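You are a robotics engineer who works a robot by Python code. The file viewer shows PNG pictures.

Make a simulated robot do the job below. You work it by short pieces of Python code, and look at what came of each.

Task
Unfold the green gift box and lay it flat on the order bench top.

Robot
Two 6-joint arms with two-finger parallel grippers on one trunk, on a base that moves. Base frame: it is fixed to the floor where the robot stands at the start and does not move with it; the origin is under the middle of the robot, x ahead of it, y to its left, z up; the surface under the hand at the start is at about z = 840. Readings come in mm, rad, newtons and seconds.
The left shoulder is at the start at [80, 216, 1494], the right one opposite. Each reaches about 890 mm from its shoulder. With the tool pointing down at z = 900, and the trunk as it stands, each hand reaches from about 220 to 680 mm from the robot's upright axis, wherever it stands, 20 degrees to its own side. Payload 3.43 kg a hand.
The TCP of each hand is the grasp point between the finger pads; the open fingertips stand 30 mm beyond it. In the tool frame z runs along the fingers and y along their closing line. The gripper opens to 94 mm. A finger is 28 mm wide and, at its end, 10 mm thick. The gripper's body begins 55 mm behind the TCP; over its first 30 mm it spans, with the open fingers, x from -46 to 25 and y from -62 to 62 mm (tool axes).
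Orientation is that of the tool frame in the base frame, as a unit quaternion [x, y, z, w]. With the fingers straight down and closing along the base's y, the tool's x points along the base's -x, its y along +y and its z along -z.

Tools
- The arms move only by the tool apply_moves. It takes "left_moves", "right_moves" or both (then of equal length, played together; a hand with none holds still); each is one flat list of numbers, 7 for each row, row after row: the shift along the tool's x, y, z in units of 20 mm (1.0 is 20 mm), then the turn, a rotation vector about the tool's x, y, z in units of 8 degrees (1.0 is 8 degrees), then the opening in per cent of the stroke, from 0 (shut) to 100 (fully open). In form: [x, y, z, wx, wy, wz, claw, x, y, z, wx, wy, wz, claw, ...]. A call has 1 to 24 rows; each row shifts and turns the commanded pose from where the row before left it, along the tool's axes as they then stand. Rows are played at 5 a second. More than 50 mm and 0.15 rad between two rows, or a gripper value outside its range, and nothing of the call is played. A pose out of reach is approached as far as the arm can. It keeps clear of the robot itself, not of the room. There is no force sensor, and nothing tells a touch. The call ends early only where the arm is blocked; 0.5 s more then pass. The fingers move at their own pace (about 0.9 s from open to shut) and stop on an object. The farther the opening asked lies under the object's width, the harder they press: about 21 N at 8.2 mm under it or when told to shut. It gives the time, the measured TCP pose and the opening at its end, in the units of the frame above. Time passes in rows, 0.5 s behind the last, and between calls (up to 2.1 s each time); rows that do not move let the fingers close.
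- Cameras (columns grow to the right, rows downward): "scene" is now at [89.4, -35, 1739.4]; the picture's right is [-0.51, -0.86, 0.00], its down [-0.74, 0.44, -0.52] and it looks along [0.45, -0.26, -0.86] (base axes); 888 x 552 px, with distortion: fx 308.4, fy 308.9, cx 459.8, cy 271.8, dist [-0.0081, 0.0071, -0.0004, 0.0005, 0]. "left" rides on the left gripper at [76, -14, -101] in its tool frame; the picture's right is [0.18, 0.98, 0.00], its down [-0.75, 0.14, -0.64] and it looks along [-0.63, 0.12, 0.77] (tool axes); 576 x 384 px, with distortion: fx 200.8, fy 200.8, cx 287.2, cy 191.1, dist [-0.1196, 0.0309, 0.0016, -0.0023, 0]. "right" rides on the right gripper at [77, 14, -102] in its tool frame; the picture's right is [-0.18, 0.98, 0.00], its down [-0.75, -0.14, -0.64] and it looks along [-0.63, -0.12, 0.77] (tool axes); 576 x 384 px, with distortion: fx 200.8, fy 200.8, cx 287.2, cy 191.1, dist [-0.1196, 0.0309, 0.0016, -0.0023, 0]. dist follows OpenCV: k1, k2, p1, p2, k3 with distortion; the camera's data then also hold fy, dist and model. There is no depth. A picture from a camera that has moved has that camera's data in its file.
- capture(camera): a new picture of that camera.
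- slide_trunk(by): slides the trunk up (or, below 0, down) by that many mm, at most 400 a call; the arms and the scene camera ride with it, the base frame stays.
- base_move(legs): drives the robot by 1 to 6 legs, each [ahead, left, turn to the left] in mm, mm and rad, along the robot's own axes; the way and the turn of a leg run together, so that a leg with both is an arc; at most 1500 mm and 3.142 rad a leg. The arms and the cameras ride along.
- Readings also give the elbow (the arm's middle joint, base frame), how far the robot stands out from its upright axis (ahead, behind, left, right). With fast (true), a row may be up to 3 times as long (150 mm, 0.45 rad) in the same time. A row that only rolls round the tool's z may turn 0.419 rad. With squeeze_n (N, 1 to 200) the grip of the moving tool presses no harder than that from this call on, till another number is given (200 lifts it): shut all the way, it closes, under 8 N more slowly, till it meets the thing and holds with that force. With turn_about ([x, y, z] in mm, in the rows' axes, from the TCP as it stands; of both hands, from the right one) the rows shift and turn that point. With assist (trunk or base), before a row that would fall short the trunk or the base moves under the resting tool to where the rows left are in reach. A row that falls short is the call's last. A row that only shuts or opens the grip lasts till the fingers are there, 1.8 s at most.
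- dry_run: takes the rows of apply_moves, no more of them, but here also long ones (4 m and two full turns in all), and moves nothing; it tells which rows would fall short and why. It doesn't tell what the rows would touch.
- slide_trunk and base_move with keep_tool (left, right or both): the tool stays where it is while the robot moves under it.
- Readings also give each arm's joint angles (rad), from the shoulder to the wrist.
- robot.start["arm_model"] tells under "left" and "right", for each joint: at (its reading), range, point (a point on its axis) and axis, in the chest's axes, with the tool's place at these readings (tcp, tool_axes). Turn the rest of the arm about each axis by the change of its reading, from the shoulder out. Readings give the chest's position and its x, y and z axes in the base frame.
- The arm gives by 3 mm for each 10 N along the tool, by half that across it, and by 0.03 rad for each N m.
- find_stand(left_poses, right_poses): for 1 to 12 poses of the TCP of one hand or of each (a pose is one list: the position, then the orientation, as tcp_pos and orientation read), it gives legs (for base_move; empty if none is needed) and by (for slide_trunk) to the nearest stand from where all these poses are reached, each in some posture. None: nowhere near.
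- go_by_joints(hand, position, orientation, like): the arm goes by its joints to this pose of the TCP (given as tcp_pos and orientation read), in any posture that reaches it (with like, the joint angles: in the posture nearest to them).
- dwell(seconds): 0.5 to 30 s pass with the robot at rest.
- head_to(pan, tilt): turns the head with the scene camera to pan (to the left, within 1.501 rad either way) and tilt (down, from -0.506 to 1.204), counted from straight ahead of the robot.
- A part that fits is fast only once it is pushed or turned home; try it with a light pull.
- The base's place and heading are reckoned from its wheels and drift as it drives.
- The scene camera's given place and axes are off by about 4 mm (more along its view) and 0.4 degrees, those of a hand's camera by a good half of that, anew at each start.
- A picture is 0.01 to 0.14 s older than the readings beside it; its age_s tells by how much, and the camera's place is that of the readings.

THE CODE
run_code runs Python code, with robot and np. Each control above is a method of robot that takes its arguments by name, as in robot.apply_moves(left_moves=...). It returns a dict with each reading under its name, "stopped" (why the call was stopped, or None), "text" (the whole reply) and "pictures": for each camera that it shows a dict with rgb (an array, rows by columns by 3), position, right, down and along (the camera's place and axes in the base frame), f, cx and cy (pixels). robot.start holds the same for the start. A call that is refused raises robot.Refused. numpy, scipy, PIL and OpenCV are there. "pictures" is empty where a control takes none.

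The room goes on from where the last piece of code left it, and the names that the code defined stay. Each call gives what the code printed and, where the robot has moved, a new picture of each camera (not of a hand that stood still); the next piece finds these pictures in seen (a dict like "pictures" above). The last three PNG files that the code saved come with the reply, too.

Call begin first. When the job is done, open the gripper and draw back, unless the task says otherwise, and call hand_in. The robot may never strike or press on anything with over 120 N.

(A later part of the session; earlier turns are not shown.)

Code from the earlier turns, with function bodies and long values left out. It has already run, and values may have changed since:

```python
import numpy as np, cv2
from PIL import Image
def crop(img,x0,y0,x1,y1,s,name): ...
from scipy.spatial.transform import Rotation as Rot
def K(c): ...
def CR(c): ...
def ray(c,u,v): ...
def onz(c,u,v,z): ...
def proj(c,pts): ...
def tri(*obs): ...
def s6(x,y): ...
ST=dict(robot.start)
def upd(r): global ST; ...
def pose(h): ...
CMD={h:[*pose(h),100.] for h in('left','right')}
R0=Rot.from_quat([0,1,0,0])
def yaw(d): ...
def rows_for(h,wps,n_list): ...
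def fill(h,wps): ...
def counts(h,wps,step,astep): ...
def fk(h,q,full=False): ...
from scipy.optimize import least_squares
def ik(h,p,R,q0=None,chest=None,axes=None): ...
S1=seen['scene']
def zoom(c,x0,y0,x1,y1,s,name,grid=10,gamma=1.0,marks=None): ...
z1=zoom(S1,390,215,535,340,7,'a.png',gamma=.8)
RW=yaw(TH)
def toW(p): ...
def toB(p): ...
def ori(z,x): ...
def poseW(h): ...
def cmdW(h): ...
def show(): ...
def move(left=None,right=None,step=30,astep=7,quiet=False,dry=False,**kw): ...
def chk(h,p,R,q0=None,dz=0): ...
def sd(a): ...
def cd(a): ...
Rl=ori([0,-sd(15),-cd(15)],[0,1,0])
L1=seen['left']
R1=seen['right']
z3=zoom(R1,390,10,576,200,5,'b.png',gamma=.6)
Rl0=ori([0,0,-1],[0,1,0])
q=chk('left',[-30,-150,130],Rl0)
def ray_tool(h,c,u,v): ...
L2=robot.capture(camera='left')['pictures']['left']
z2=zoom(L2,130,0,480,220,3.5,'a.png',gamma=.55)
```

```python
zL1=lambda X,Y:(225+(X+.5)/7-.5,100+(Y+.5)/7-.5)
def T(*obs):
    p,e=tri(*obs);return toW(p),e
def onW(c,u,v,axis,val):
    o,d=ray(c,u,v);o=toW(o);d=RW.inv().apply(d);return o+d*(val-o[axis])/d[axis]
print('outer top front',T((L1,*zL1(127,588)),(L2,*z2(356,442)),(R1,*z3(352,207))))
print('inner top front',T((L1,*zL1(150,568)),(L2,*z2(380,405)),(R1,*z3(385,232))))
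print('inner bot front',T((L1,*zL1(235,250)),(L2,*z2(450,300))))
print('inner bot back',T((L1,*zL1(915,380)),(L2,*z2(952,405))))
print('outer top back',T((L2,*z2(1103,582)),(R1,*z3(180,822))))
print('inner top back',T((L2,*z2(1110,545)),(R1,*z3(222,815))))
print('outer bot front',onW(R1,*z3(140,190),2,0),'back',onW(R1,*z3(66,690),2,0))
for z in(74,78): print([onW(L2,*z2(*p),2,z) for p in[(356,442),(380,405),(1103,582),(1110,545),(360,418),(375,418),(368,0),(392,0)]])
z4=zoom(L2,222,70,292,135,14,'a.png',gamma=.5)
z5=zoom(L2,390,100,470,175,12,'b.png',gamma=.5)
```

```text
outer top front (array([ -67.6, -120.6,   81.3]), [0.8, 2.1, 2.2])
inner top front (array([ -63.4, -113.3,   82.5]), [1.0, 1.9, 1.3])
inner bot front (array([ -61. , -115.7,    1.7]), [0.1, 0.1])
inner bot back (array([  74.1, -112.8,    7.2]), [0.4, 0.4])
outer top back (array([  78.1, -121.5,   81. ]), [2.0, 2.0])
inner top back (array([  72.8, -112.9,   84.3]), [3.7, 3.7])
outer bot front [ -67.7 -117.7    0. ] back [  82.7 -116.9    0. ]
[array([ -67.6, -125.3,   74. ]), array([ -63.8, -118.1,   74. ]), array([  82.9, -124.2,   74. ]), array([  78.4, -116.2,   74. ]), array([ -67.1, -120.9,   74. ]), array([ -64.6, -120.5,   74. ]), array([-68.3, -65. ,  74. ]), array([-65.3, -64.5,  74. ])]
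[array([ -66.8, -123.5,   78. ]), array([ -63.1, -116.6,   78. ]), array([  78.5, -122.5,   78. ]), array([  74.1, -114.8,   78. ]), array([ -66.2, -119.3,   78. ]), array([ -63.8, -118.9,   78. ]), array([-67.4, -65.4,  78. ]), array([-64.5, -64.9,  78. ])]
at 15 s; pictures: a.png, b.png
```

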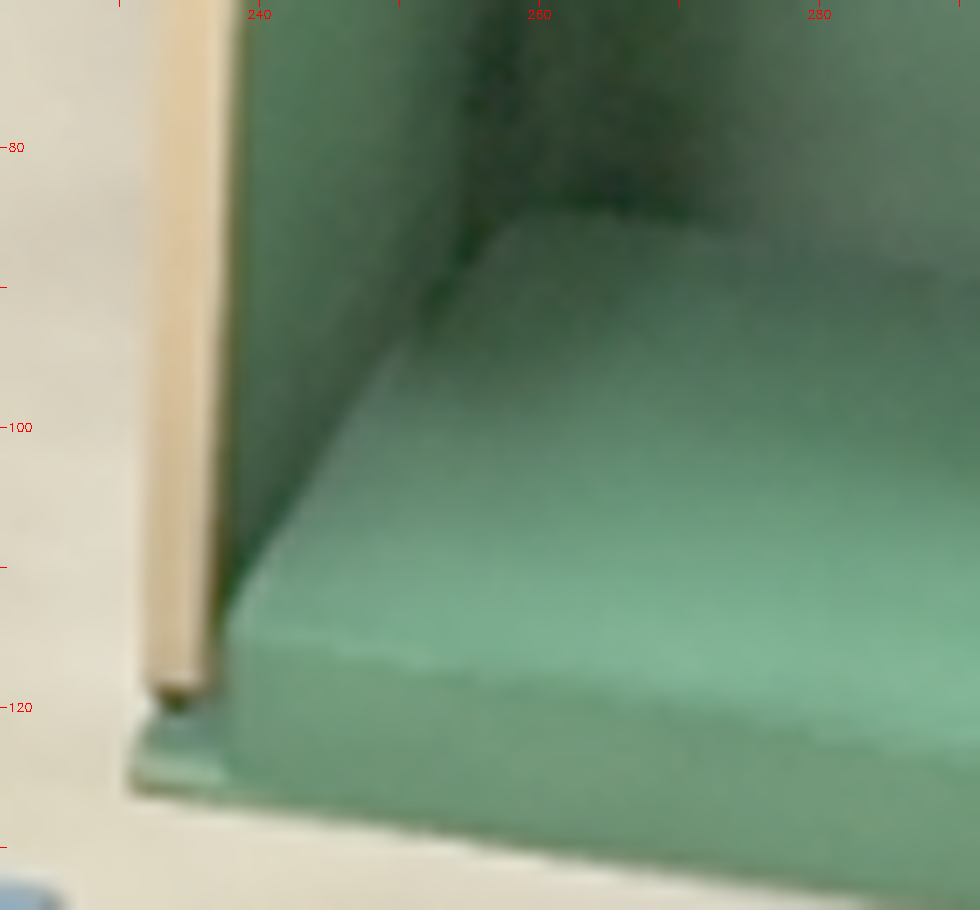

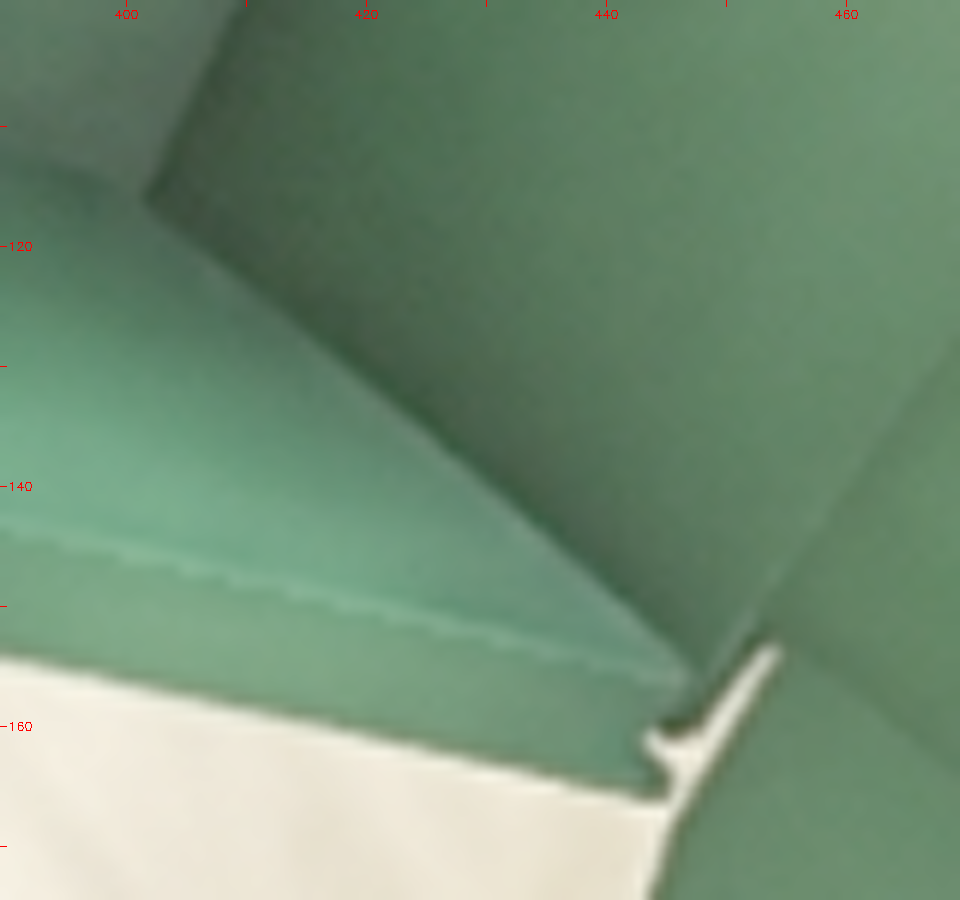

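```python
def fw(t,yw=0): return yaw(yw)*ori([sd(t),0,-cd(t)],[-1,0,0])
q=chk('left',[-70,150,160],fw(20));chk('left',[-60,115,95],fw(45),q)
move(left=[([-30,-150,140],None),([-60,100,160],None),([-70,150,160],fw(20)),([-60,115,100],fw(45))])
L3=robot.capture(camera='left')['pictures']['left']
z3l=zoom(L3,200,40,380,230,5,'a.png',gamma=.6)
```

```text
left [-70 150 160] q [-0.2, -0.04, 0.0, 1.92, -0.07, -1.54, 0.18] e 0.0
left [-60 115  95] q [-0.36, -0.19, 0.0, 1.71, -0.35, -0.8, 0.51] e 0.0
left [-60.5 114.4 101. ] err [-0.5 -0.6  1. ] aerr [0.2 0.2 0.3] w 93.8 z [0.7, 0.01, -0.71] q [-0.37, -0.19, 0.0, 1.73, -0.36, -0.83, 0.52]
right [ -60.  -401.1  188.9] err [ 0.  -1.1 -1.1] aerr [-0.1 -0.1  0. ] w 94.5 z [0.0, -0.0, -1.0] q [0.43, 0.28, 0.0, 1.65, -0.0, -1.93, -0.42]
t 21.6
at 22 s; pictures: scene, left, a.png
```

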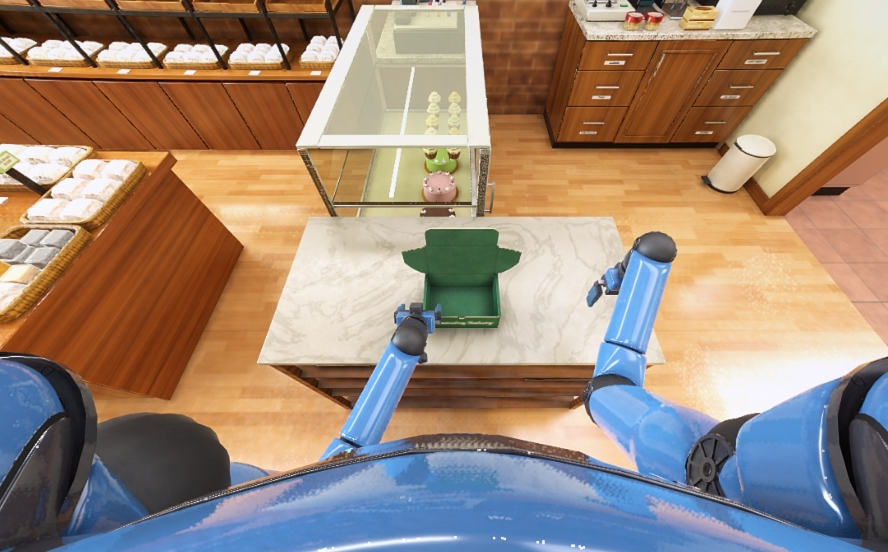

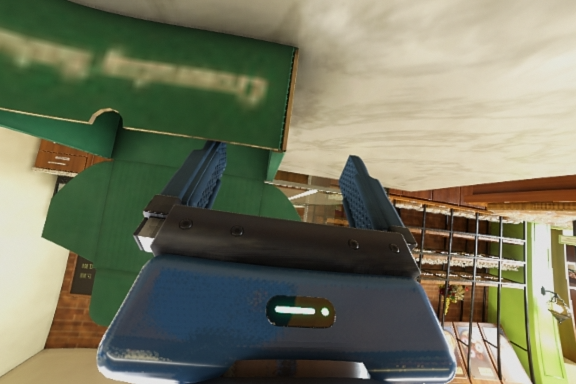

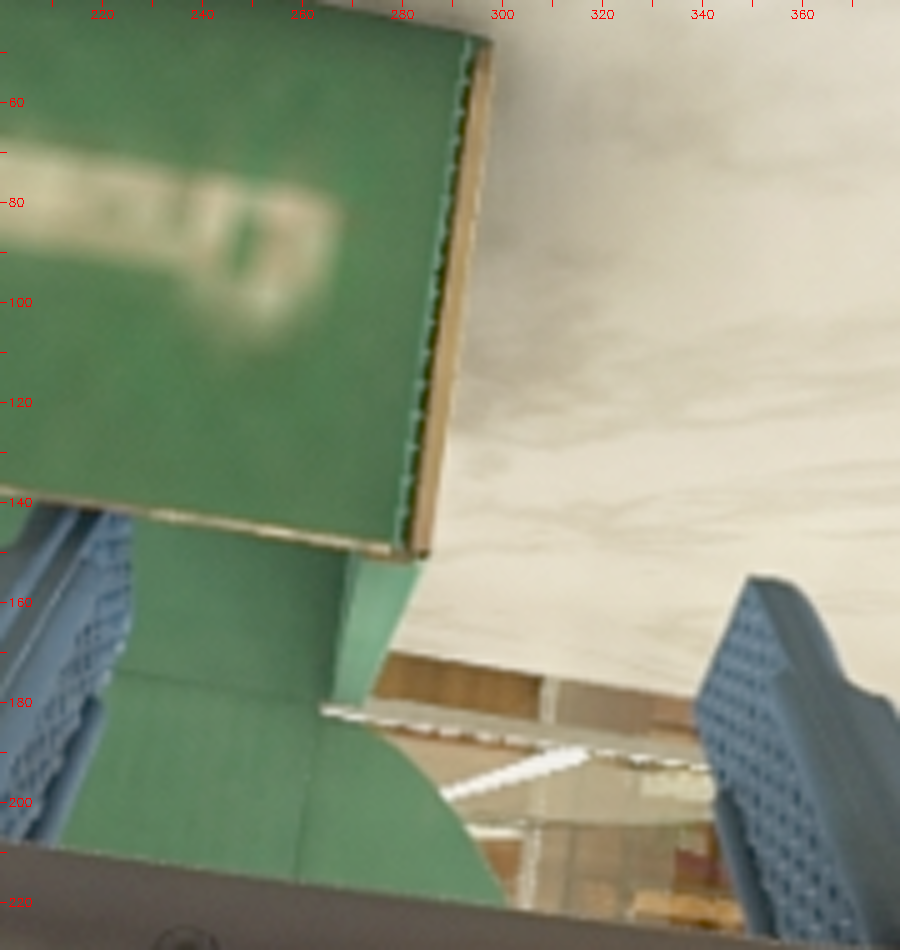

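```python
for n,p in dict(outer_bot=(492,42),outer_top=(432,555),outer_in_top=(412,558),front_top=(395,548),strip_in=(350,556),frontedge=(0,487),frontbot=(310,0)).items():
    print(n,onW(L3,*z3l(*p),0,-67))
for n,p in dict(back_outer_top=(368,706),back_inner_top=(333,700)).items(): print(n,onW(L3,*z3l(*p),0,78))
print('notch',onW(L3,105,110,0,-67),T((L3,105,110),(L1,248,84)))
zoom(L3,255,125,305,190,14,'a.png',gamma=.6)
zoom(L3,275,35,310,80,16,'b.png',gamma=.6)
move(left=[([-75,115,140],None)])
```

```text
outer_bot [-67.  108.2   7.1]
outer_top [-67.  109.3  81.3]
outer_in_top [-67.  106.9  82.1]
front_top [-67.  104.7  81.2]
strip_in [-67.   99.5  83. ]
frontedge [-67.   57.3  81. ]
frontbot [-67.   83.1   6.5]
back_outer_top [ 78.  111.2  80.4]
back_inner_top [ 78.  101.9  80.2]
notch [-67.   -2.   72.3] (array([-64.3,  -7.9,  72.2]), [3.2, 3.2])
left [-76.6 114.1 138.7] err [-1.6 -0.9 -1.3] aerr [0.2 0.2 0.3] w 93.8 z [0.7, 0.01, -0.71] q [-0.39, -0.24, 0.0, 1.9, -0.34, -0.94, 0.48]
right [ -60.3 -400.5  188.9] err [-0.3 -0.5 -1.1] aerr [-0.1 -0.1  0. ] w 94.5 z [0.0, -0.0, -1.0] q [0.43, 0.28, 0.0, 1.65, -0.0, -1.93, -0.42]
t 22.5
at 22 s; pictures: scene, left, a.png, b.png
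```

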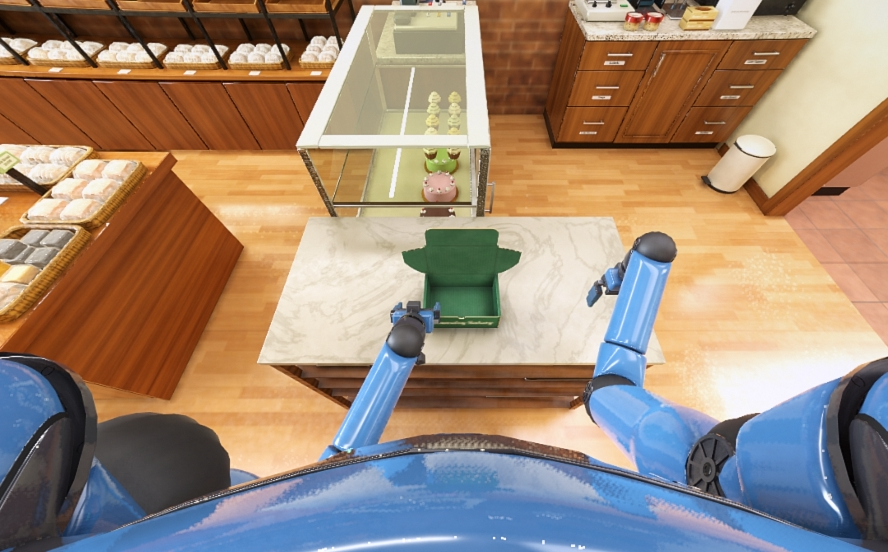

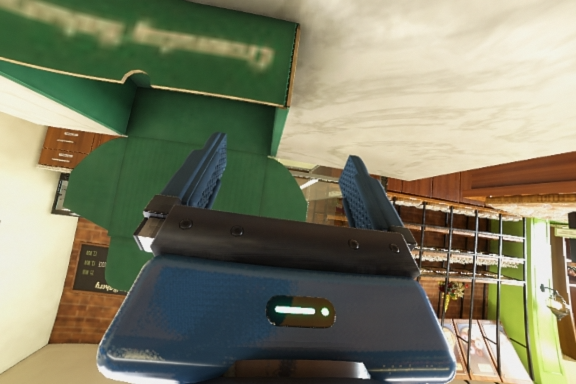

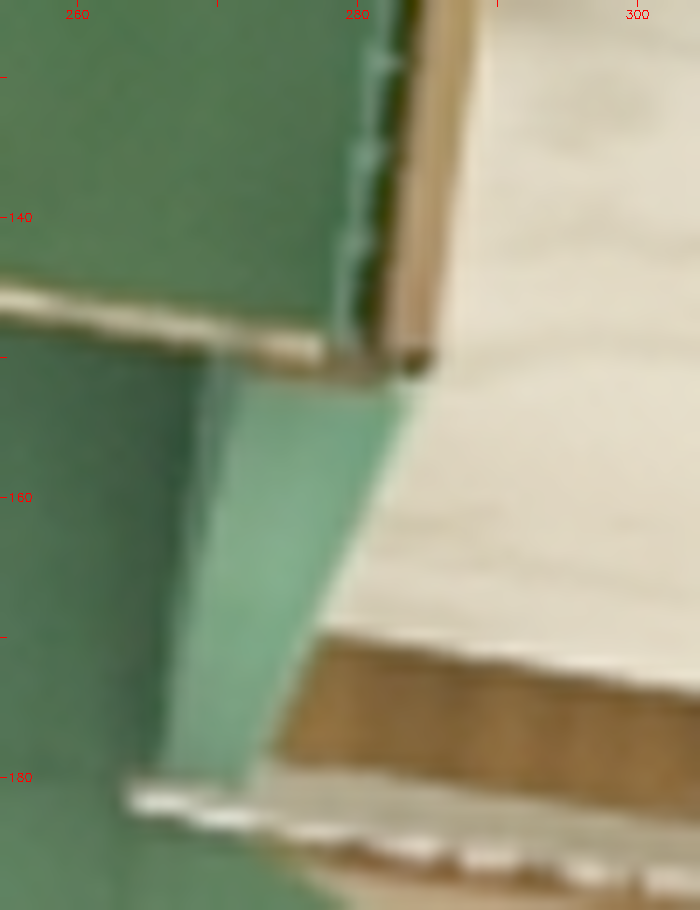

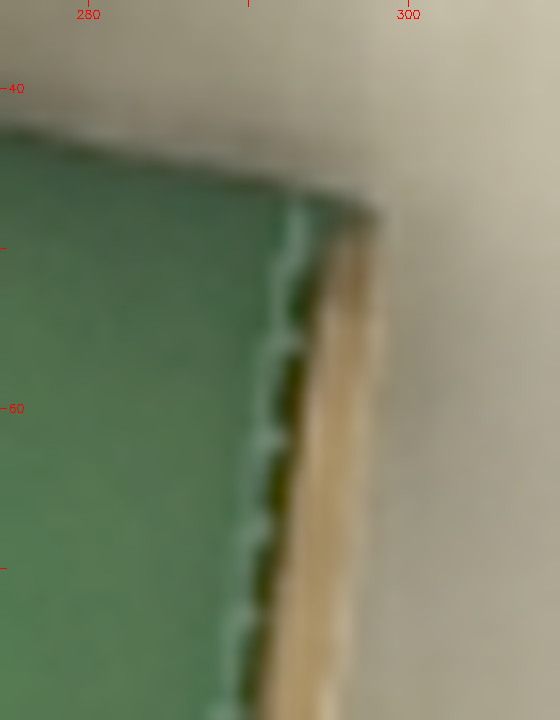

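```python
def lh(t,yw=0): return yaw(yw)*ori([0,-sd(t),-cd(t)],[0,1,0])   # camera on the left, pointing right by t
def side(t,f=0):  # closing along V, camera towards robot, pointing to +V by t, forward by f
    return Rot.from_euler('x',t,degrees=True)*fw(f)
print(np.round(side(20).as_matrix(),2).tolist())
q=chk('left',[-67,60,140],lh(35));chk('left',[-67,35,75],lh(35),q)
q=chk('right',[0,-150,150],side(20));chk('right',[0,-135,85],side(20),q)
move(left=[([-90,100,160],fw(30),50),([-67,65,135],lh(35),50)],right=[([-20,-260,170],side(10),64),([0,-156,143],side(20),64)])
```

```text
[[-1.0, 0.0, 0.0], [0.0, 0.94, 0.34], [0.0, 0.34, -0.94]]
left [-67  60 140] q [-0.09, 0.13, 0.0, 1.57, 0.61, -1.63, -1.42] e 0.0
left [-67  35  75] q [-0.15, 0.16, 0.0, 1.34, 0.61, -1.42, -1.49] e 0.0
right [   0 -150  150] q [0.01, 0.32, 0.0, 1.43, 0.35, -1.74, 0.06] e 0.0
right [   0 -135   85] q [-0.02, 0.33, 0.0, 1.21, 0.35, -1.53, 0.01] e 0.0
left [-67.3  64.1 134.8] err [-0.3 -0.9 -0.2] aerr [ 0.4 -0.1  0.2] w 47.3 z [0.0, -0.57, -0.82] q [-0.09, 0.13, 0.0, 1.56, 0.6, -1.62, -1.43]
right [   0.3 -156.4  143.2] err [ 0.3 -0.4  0.2] aerr [ 0.2 -0.2 -0.2] w 59.8 z [0.0, 0.35, -0.94] q [0.02, 0.32, 0.0, 1.41, 0.36, -1.72, 0.04]
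t 26.6
at 27 s; pictures: scene, right, left
```

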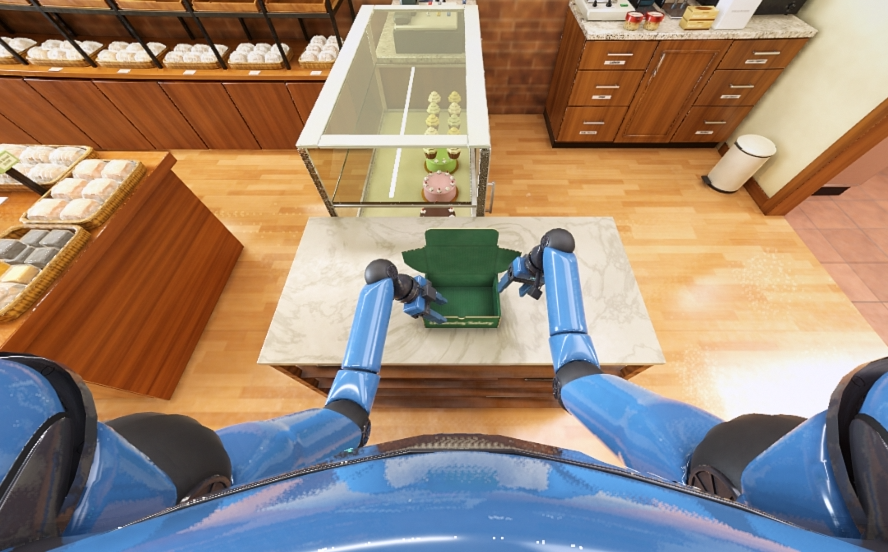

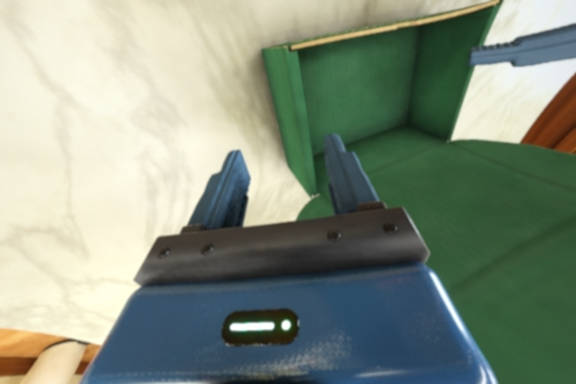

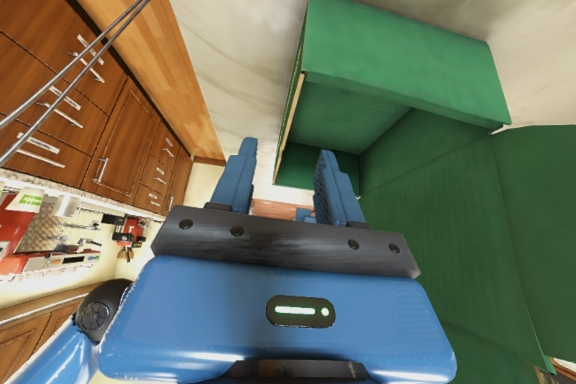

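```python
def overlay(c,segs,name,s=2,gamma=.7,box=None):
    img=(255*(c['rgb']/255.)**gamma).astype(np.uint8)
    x0,y0,x1,y1=box or (0,0,img.shape[1],img.shape[0])
    im=cv2.resize(img[y0:y1,x0:x1],None,fx=s,fy=s,interpolation=cv2.INTER_CUBIC).copy()
    for a,b in segs:
        pts=toB(np.linspace(a,b,20));dep=(pts-c['position'])@CR(c).T
        ok=(dep[:,2]>20)&(np.hypot(dep[:,0],dep[:,1])<2.2*dep[:,2])
        uv=((proj(c,pts)-[x0,y0]+.5)*s)[ok]
        if len(uv)>1: cv2.polylines(im,[uv.round().astype(np.int32)],False,(255,0,255),1,cv2.LINE_AA)
    Image.fromarray(im).save(name)
    return lambda X,Y:(x0+(X+.5)/s-.5,y0+(Y+.5)/s-.5)
def boxsegs(u0=-68,u1=79,v0=-121,v1=109.5,z0=2,z1=81):
    sg=[]
    for z in(z0,z1):
        sg+=[([u0,v0,z],[u1,v0,z]),([u0,v1,z],[u1,v1,z]),([u0,v0,z],[u0,v1,z]),([u1,v0,z],[u1,v1,z])]
    for u in(u0,u1):
        for v in(v0,v1): sg.append(([u,v,z0],[u,v,z1]))
    return sg
L4=seen['left'];R4=seen['right']
overlay(L4,boxsegs(),'a.png',s=3,box=(220,0,576,230));overlay(R4,boxsegs(),'b.png',s=3,box=(220,0,576,230))
```

```text
at 27 s; pictures: a.png, b.png
```

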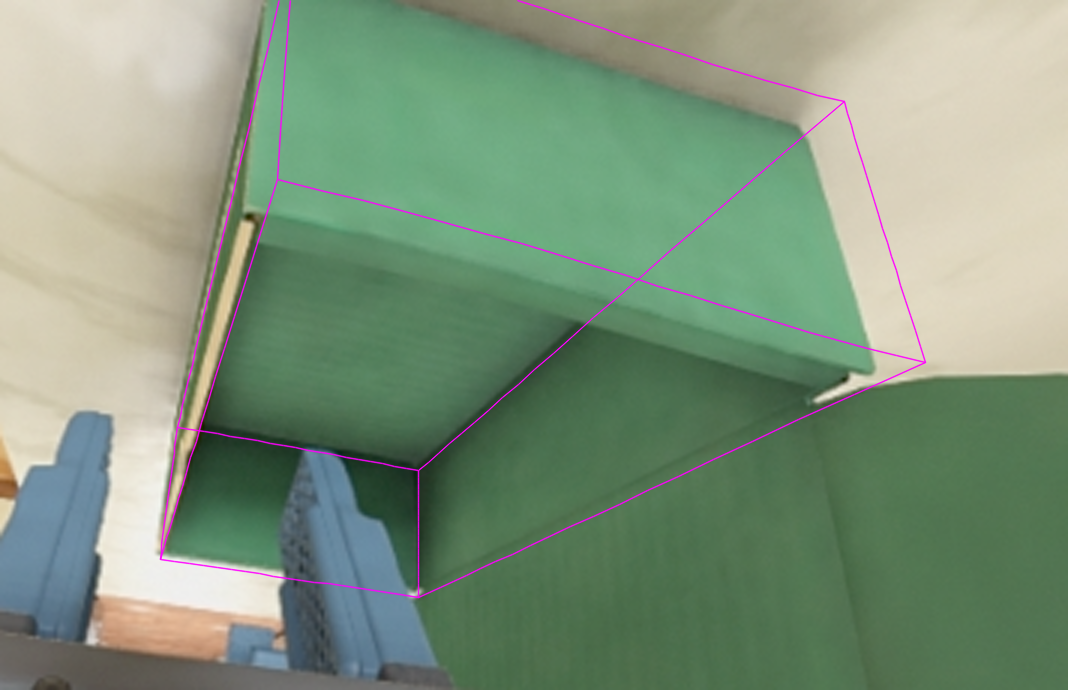

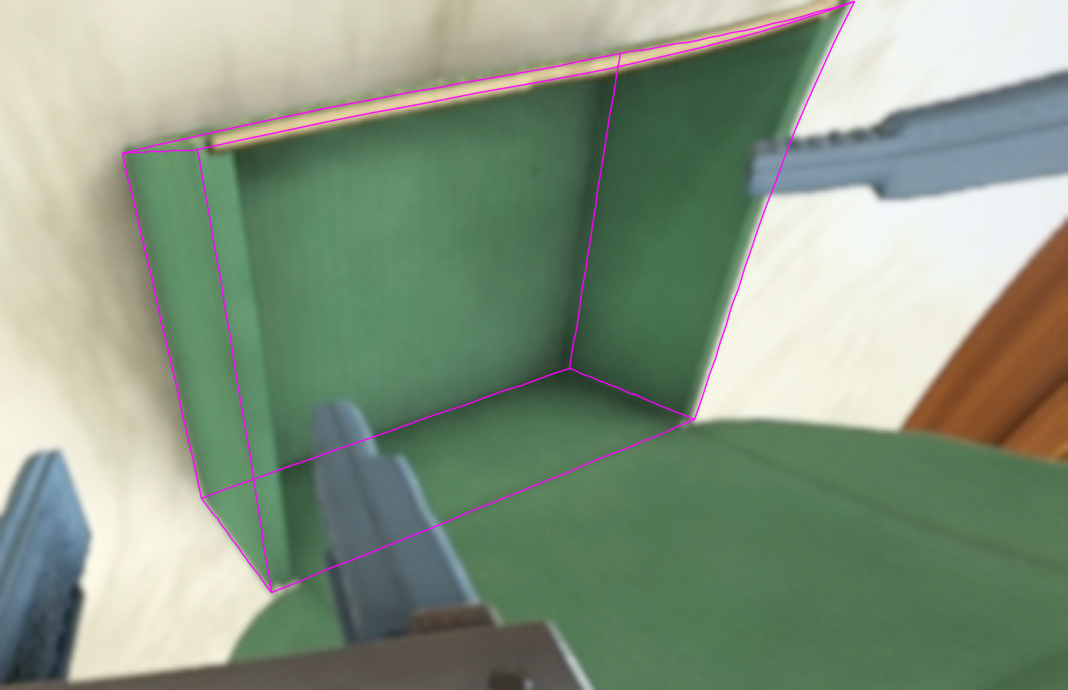

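```python
ov=lambda X,Y:(220+(X+.5)/3-.5,(Y+.5)/3-.5)
OBS=[('A','left',L1,zL1(127,588)),('A','left',L2,z2(356,442)),('A','right',R1,z3(352,207)),('A','right',R4,ov(196,140)),('A','left',L4,ov(162,553)),
('B','left',L2,z2(1103,582)),('B','right',R1,z3(180,822)),('B','right',R4,ov(272,588)),
('C','left',L3,z3l(432,557)),('C','left',L4,ov(246,208)),
('D','left',L3,z3l(368,706)),('D','left',L4,ov(875,372)),('D','right',R4,ov(686,420)),
('E','right',R1,z3(140,190)),('E','right',R4,ov(122,150)),('F','right',R1,z3(66,690)),('F','right',R4,ov(202,497)),
('G','left',L3,z3l(492,42)),('H','left',L4,ov(800,125)),
('A','scene',S1,z1(778,712)),('C','scene',S1,z1(226,712)),('B','scene',S1,z1(755,408)),('D','scene',S1,z1(248,410)),('E','scene',S1,z1(757,790)),('G','scene',S1,z1(247,790))]
def corr(c,x):
    c=dict(c);M=CR(c);c['position']=np.array(c['position'])+M.T@x[:3]
    M2=Rot.from_rotvec(np.radians(x[3:6])).as_matrix()@M;c['right'],c['down'],c['along']=M2;return c
def bpt(b,n):
    cu,cv,yw,Lu,Lv,z0,z1=b
    su,sv,t=dict(A=(-1,-1,1),B=(1,-1,1),C=(-1,1,1),D=(1,1,1),E=(-1,-1,0),F=(1,-1,0),G=(-1,1,0),H=(1,1,0))[n]
    return yaw(yw).apply([su*Lu/2,sv*Lv/2,z1 if t else z0])+[cu,cv,0]
CI=dict(left=7,right=13,scene=19)
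def res(x):
    r=[]
    for n,h,c,uv in OBS:
        cc=corr(c,x[CI[h]:CI[h]+6]);r+=list((proj(cc,toB(bpt(x[:7],n)))[0]-uv)/(1.2 if h!='scene' else .6))
    for h,i in CI.items():
        k=1.7 if h=='scene' else 1
        r+=list(x[i:i+3]/np.array([2,2,3.5])/k)+list(x[i+3:i+6]/.25/k)
    return np.array(r)
s=least_squares(res,np.r_[5,-6,0,147,230,2,81,np.zeros(18)])
np.set_printoptions(precision=2)
print(s.x[:7]);print({h:s.x[i:i+6] for h,i in CI.items()});print(s.fun[:2*len(OBS)].reshape(-1,2).T)
np.set_printoptions(precision=1)
a=np.hstack([S1['rgb'][215:340,390:535],seen['scene']['rgb'][215:340,390:535]])
Image.fromarray(cv2.resize(a,None,fx=4,fy=4,interpolation=cv2.INTER_CUBIC)).save('a.png')
```

```text
[  5.02  -4.3    0.6  149.79 227.46   1.12  79.32]
{'left': array([ 0.79, -1.49, -8.55,  0.  ,  0.09, -0.16]), 'right': array([ 1.38, -0.31,  1.43, -0.  , -0.12,  0.17]), 'scene': array([ 0.32, -0.21,  3.39, -0.19, -0.  ,  0.17])}
[[ 0.25 -0.63 -1.13  0.22 -0.79 -0.81  0.53  0.39 -0.62  1.07 -0.41  0.04  1.23 -0.55 -0.06 -0.32  0.61  0.6   0.83 -0.13  0.56 -0.6   0.24  0.14 -0.21]
 [-0.06  0.09  0.58  0.35  1.23 -1.17 -0.14  0.69 -0.22  0.24  0.51 -0.05 -0.52 -0.59 -0.95 -0.09  0.17 -0.82  0.79  0.29  0.62  0.08 -0.13 -0.64 -0.32]]
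at 27 s; pictures: a.png
```

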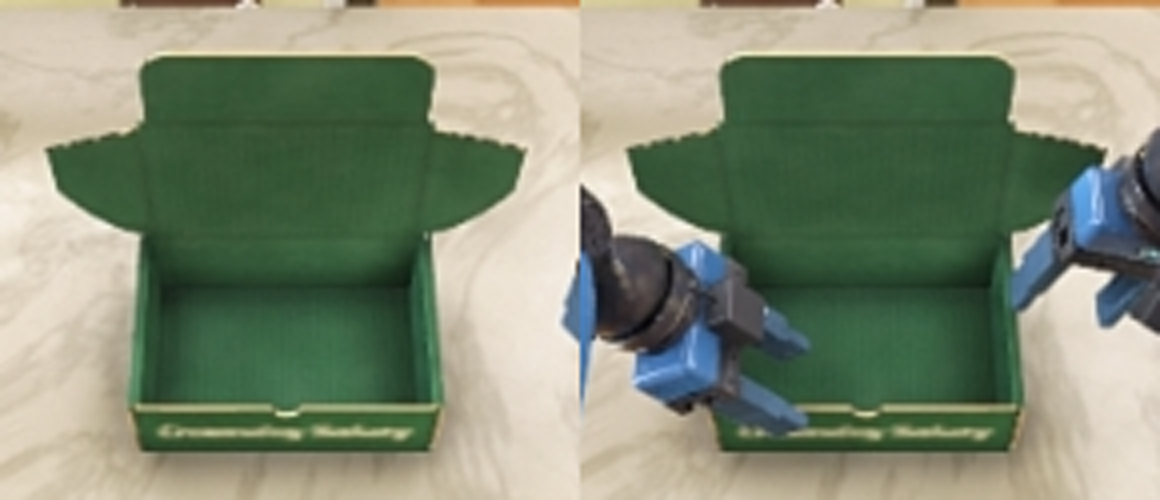

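```python
CAL={h:s.x[i:i+6].copy() for h,i in CI.items()}
def cap(h): return corr(robot.capture(camera=h)['pictures'][h],CAL[h])
def grip(left=None,right=None,**kw):
    return move(left=None if left is None else [(None,None,left)],right=None if right is None else [(None,None,right)],**kw)
move(left=[([-69,38,74],None)],right=[([0,-133,83],None)],step=15)
grip(left=0)
L5=cap('left');R5=cap('right')
zoom(L5,200,60,420,230,5,'a.png',gamma=.55);zoom(R5,200,20,450,230,4,'b.png',gamma=.6)
```

```text
left [-69.9  38.1  73.5] err [-0.9  0.1 -0.5] aerr [ 0.4 -0.1  0.2] w 47.3 z [0.0, -0.57, -0.82] q [-0.15, 0.15, 0.0, 1.35, 0.6, -1.42, -1.49]
right [  -0.3 -133.9   83.2] err [-0.3 -0.9  0.2] aerr [ 0.2 -0.1 -0.2] w 59.8 z [0.0, 0.35, -0.94] q [-0.02, 0.33, 0.0, 1.21, 0.35, -1.53, 0.02]
t 28.1
left [-68.6  37.5  73.9] err [ 0.4 -0.5 -0.1] aerr [ 0.4 -0.1  0.2] w 7.0 z [0.0, -0.57, -0.82] q [-0.15, 0.15, 0.0, 1.35, 0.6, -1.42, -1.49]
right [  -0.1 -133.9   82.7] err [-0.1 -0.9 -0.3] aerr [ 0.2 -0.1 -0.2] w 59.8 z [0.0, 0.35, -0.94] q [-0.02, 0.33, 0.0, 1.21, 0.35, -1.53, 0.01]
t 29.0
at 29 s; pictures: scene, right, left, a.png, b.png
```

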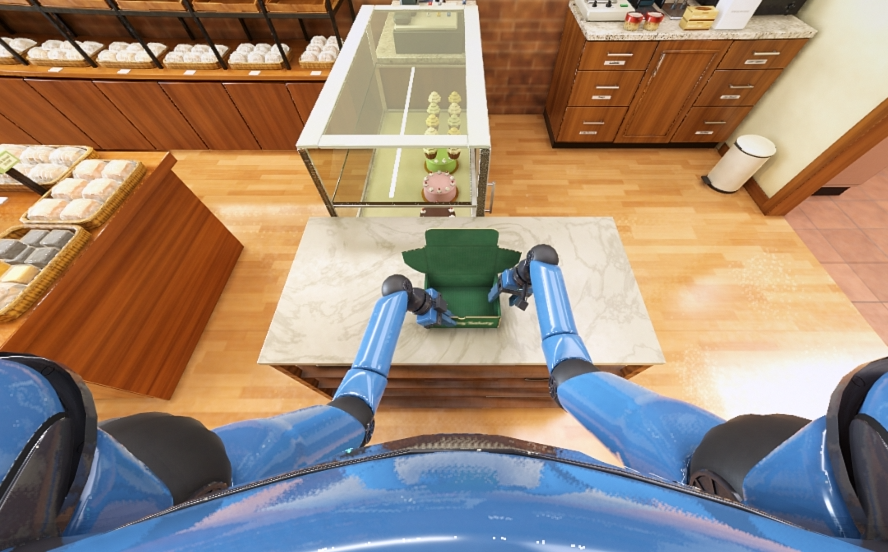

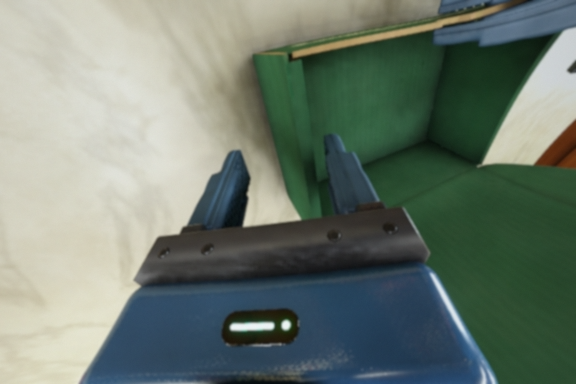

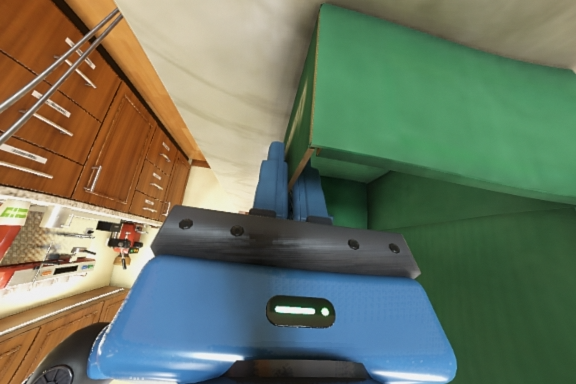

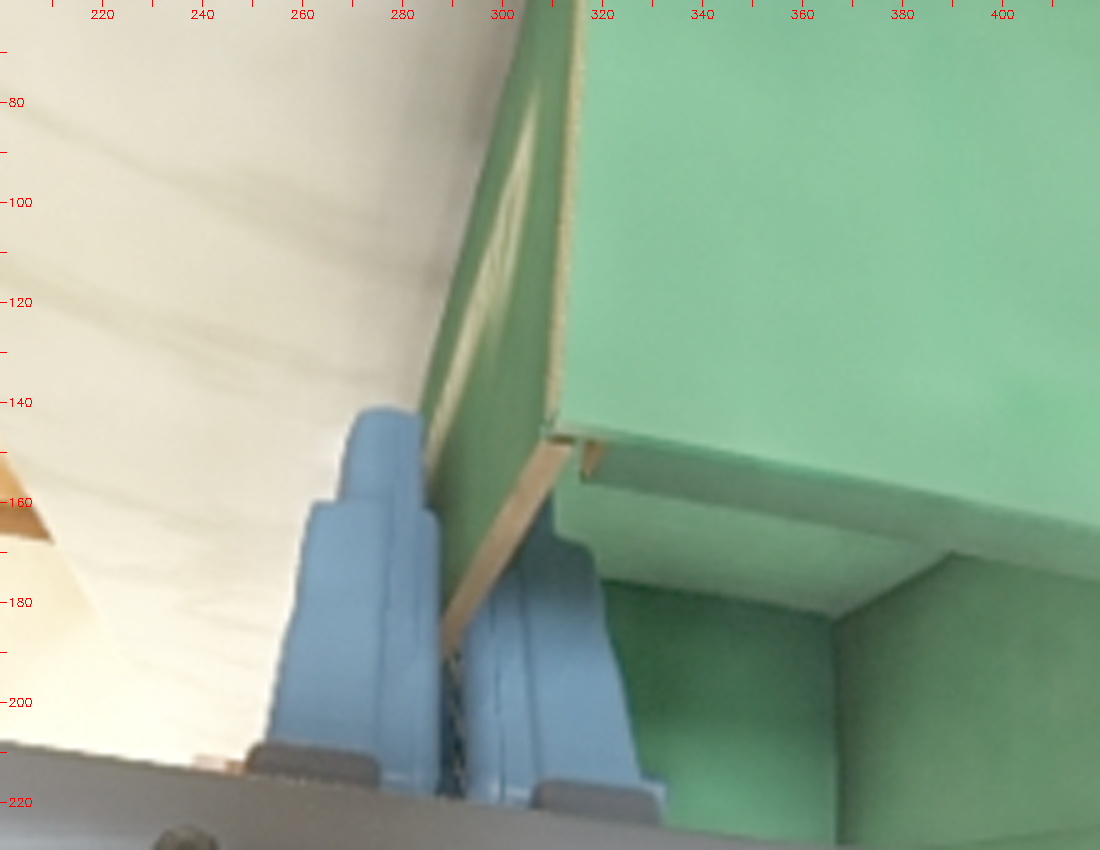

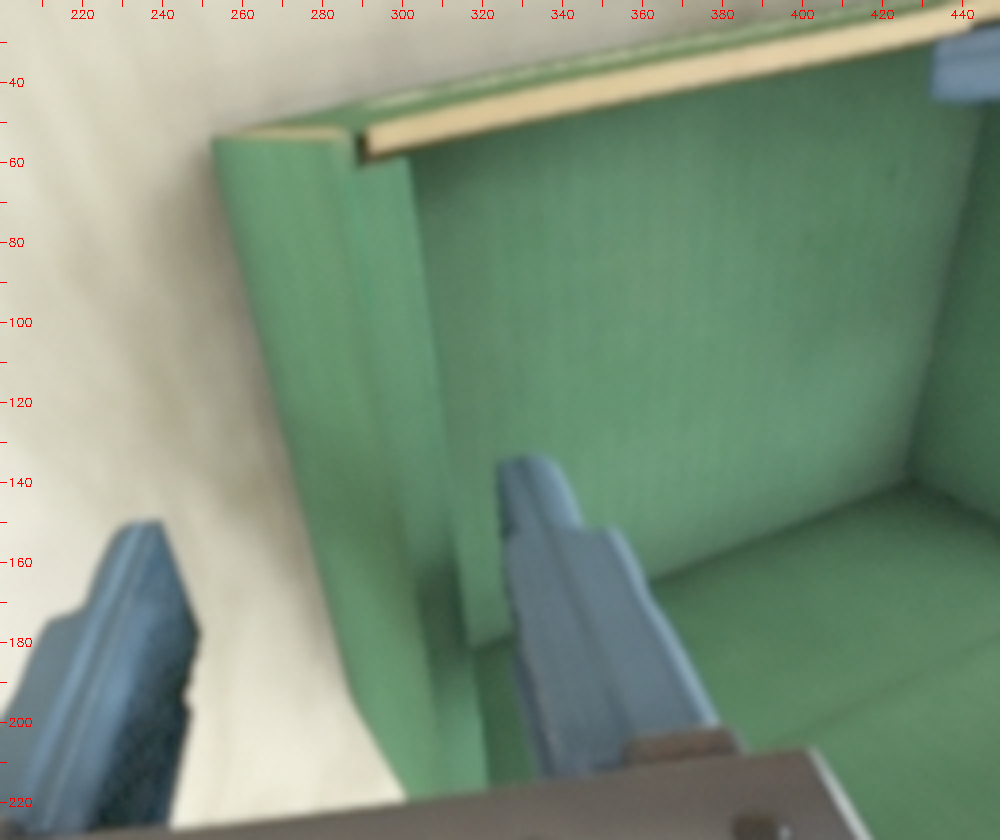

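```python
def sheet(items,name,cols=3):
    ims=[]
    for c,box,s,g in items:
        x0,y0,x1,y1=box;im=(255*(c['rgb'][y0:y1,x0:x1]/255.)**g).astype(np.uint8)
        ims.append(cv2.resize(im,None,fx=s,fy=s,interpolation=cv2.INTER_CUBIC))
    H=max(i.shape[0] for i in ims);Wd=max(i.shape[1] for i in ims);rows=-(-len(ims)//cols)
    out=np.zeros((rows*(H+4),cols*(Wd+4),3),np.uint8)
    for k,i in enumerate(ims): out[(k//cols)*(H+4):(k//cols)*(H+4)+i.shape[0],(k%cols)*(Wd+4):(k%cols)*(Wd+4)+i.shape[1]]=i
    Image.fromarray(out).save(name)
def brief():
    s=''
    for h in('left','right'):
        p,R=poseW(h);pc,Rc=cmdW(h);s+=f"{h[0]} {p} e{p-pc} a{np.degrees((R*Rc.inv()).as_rotvec())} w{ST[h+'_width']} | "
    print(s)
Ls=[];Rs=[]
for v in(-140,-143,-146):
    move(right=[([0,v,83],None)],quiet=True);brief();Ls.append(cap('left'));Rs.append(cap('right'))
sheet([(c,(270,130,400,230),3.5,.55) for c in Ls]+[(c,(240,30,370,230),3,.6) for c in Rs],'a.png')
```

```text
l [-68.6  37.5  73.9] e[ 0.4 -0.5 -0.1] a[ 0.4 -0.1  0.2] w6.9 | r [   0.6 -140.3   82.4] e[ 0.6 -0.3 -0.6] a[ 0.2 -0.1 -0.2] w59.8 | 
l [-68.5  37.4  73.9] e[ 0.5 -0.6 -0.1] a[ 0.4 -0.   0.1] w6.9 | r [  -1.3 -142.2   84. ] e[-1.3  0.8  1. ] a[ 0.2 -0.1 -0.2] w60.5 | 
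l [-68.9  38.   72.7] e[ 0.1 -0.  -1.3] a[ 0.3 -0.  -0. ] w6.9 | r [  -1.3 -145.4   84.2] e[-1.3  0.6  1.2] a[ 0.4 -0.2  0.1] w61.3 |
at 31 s; pictures: scene, right, a.png
```

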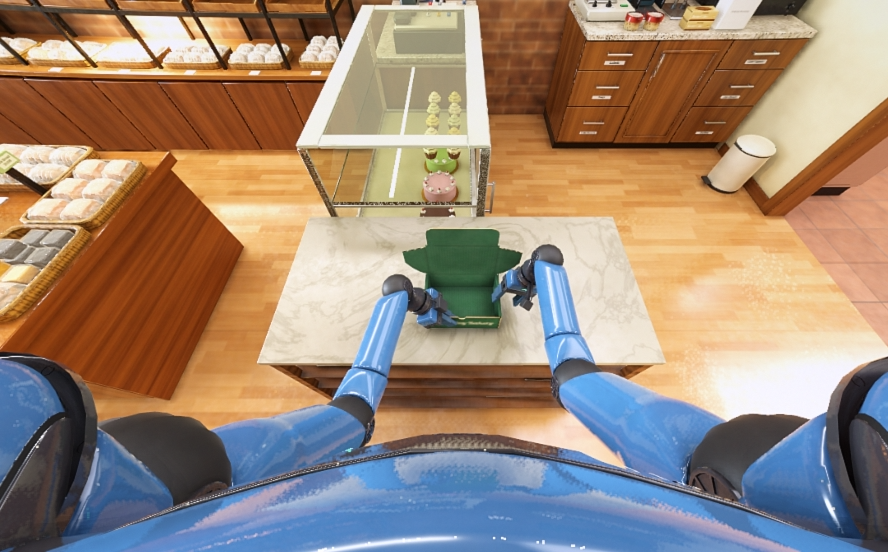

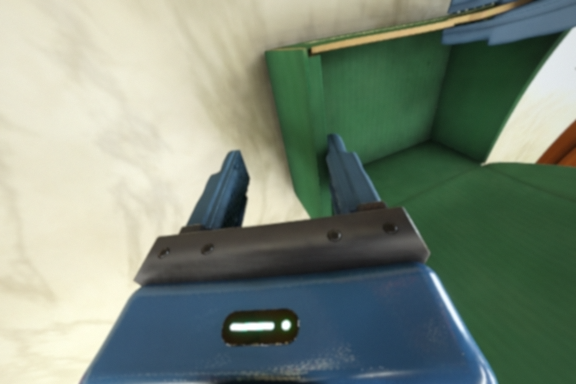

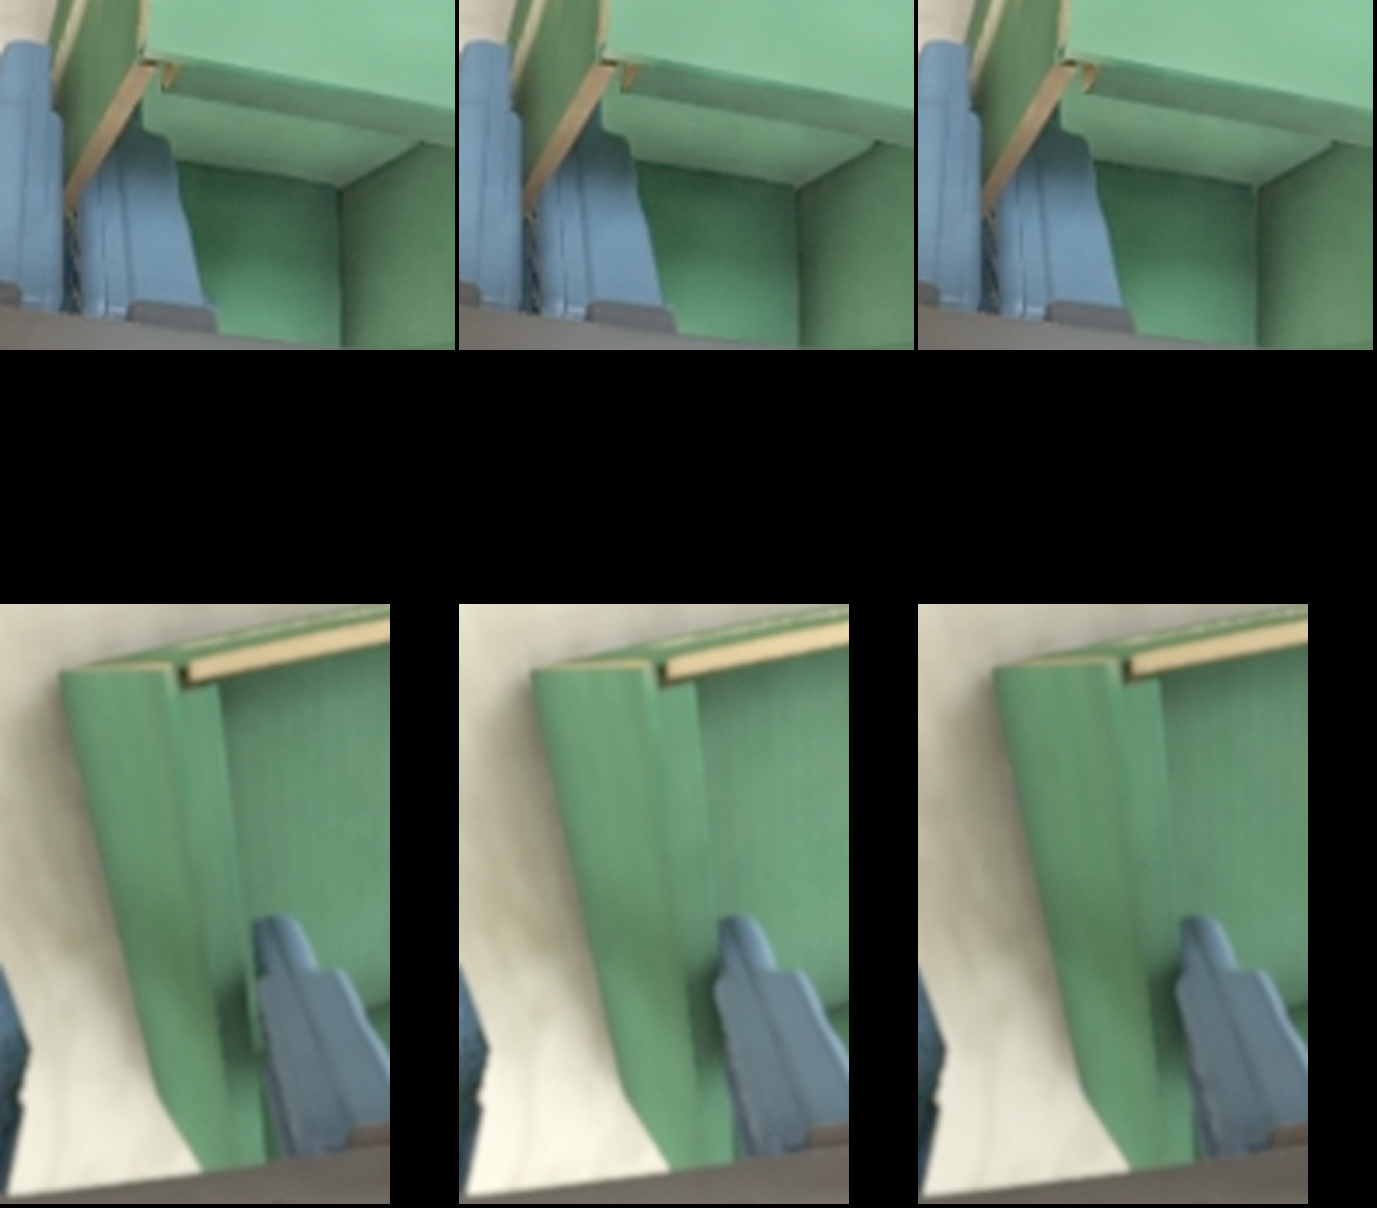

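```python
Ls=[];Rs=[]
for v,z in((-149,84),(-152,85),(-155,86)):
    move(right=[([0,v,z],None)],quiet=True);brief();Ls.append(cap('left'));Rs.append(cap('right'))
    if ST['right_width']>64.5: break
sheet([(c,(270,110,400,230),3,.55) for c in Ls]+[(c,(240,30,370,150),3,.6) for c in Rs],'a.png',cols=len(Ls))
```

```text
l [-69.   35.1  71.3] e[ 0.  -2.9 -2.7] a[ 0.3 -0.1 -0.1] w6.9 | r [  -1.8 -147.6   84.2] e[-1.8  1.4  0.2] a[ 0.5 -0.1 -0. ] w61.7 | 
l [-68.9  34.8  72.5] e[ 0.1 -3.2 -1.5] a[ 0.4 -0.2 -0.1] w7.0 | r [  -2.  -149.4   84.9] e[-2.   2.6 -0.1] a[ 0.6  0.1 -0. ] w62.5 | 
l [-69.8  33.6  72.4] e[-0.8 -4.4 -1.6] a[ 0.3 -0.3 -0.2] w7.0 | r [  -2.  -151.7   86.4] e[-2.   3.3  0.4] a[ 0.6  0.1 -0. ] w62.7 |
at 33 s; pictures: scene, right, left, a.png
```

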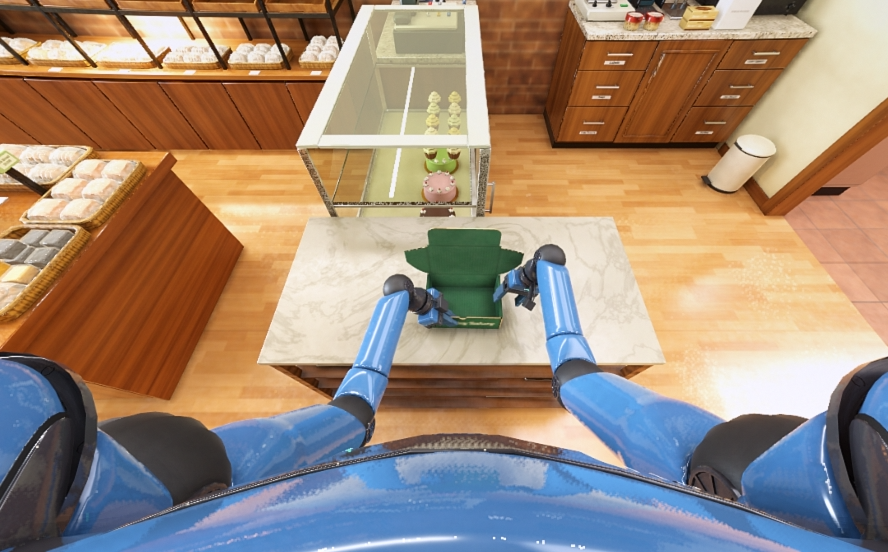

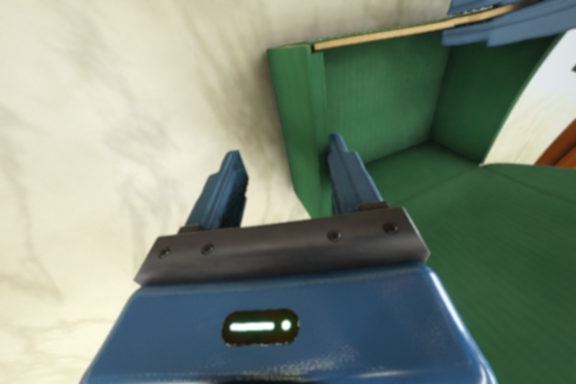

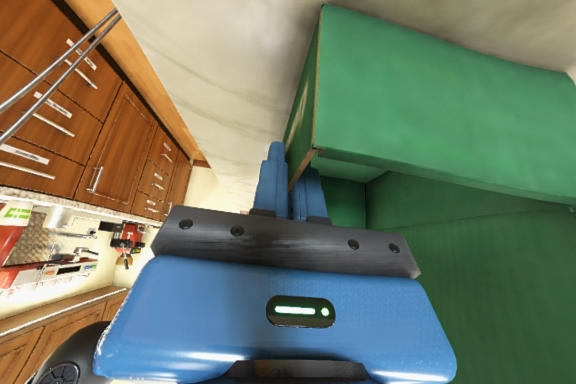

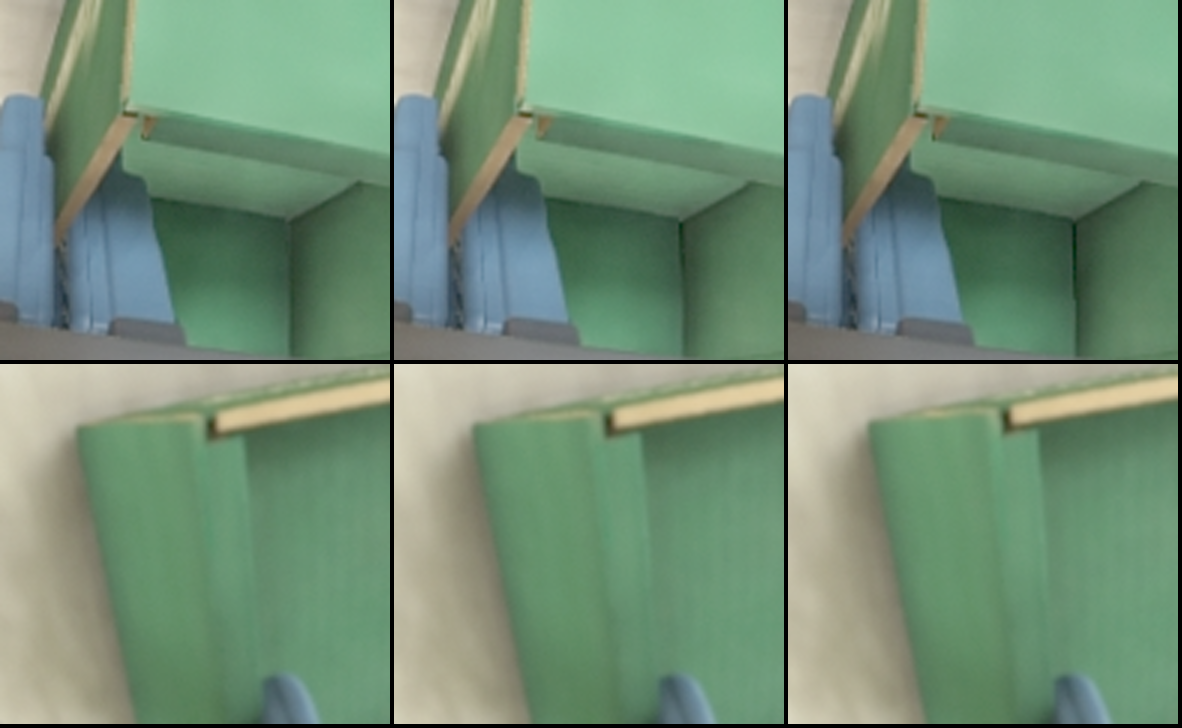

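```python
Ls=[];Rs=[]
for k in(1,2,3):
    move(right=[([0,-155-1.2*k,86+3*k],None)],quiet=True);brief();Ls.append(cap('left'));Rs.append(cap('right'))
sheet([(c,(270,110,400,230),3,.55) for c in Ls]+[(c,(240,30,370,150),3,.6) for c in Rs],'a.png',cols=len(Ls))
```

```text
l [-69.7  33.1  72.7] e[-0.7 -4.9 -1.3] a[ 0.  -0.3 -0.3] w7.0 | r [  -0.8 -153.6   88.5] e[-0.8  2.6 -0.5] a[0.3 0.2 0.1] w62.8 | 
l [-70.1  33.5  72.5] e[-1.1 -4.5 -1.5] a[ 0.1 -0.3 -0.6] w7.0 | r [  -1.6 -153.6   91.8] e[-1.6  3.8 -0.2] a[0.3 0.3 0. ] w62.5 | 
l [-70.4  33.6  72.4] e[-1.4 -4.4 -1.6] a[ 0.1 -0.3 -0.6] w6.9 | r [  -1.3 -154.4   93.6] e[-1.3  4.2 -1.4] a[0.4 0.2 0. ] w62.3 |
at 35 s; pictures: scene, right, a.png
```

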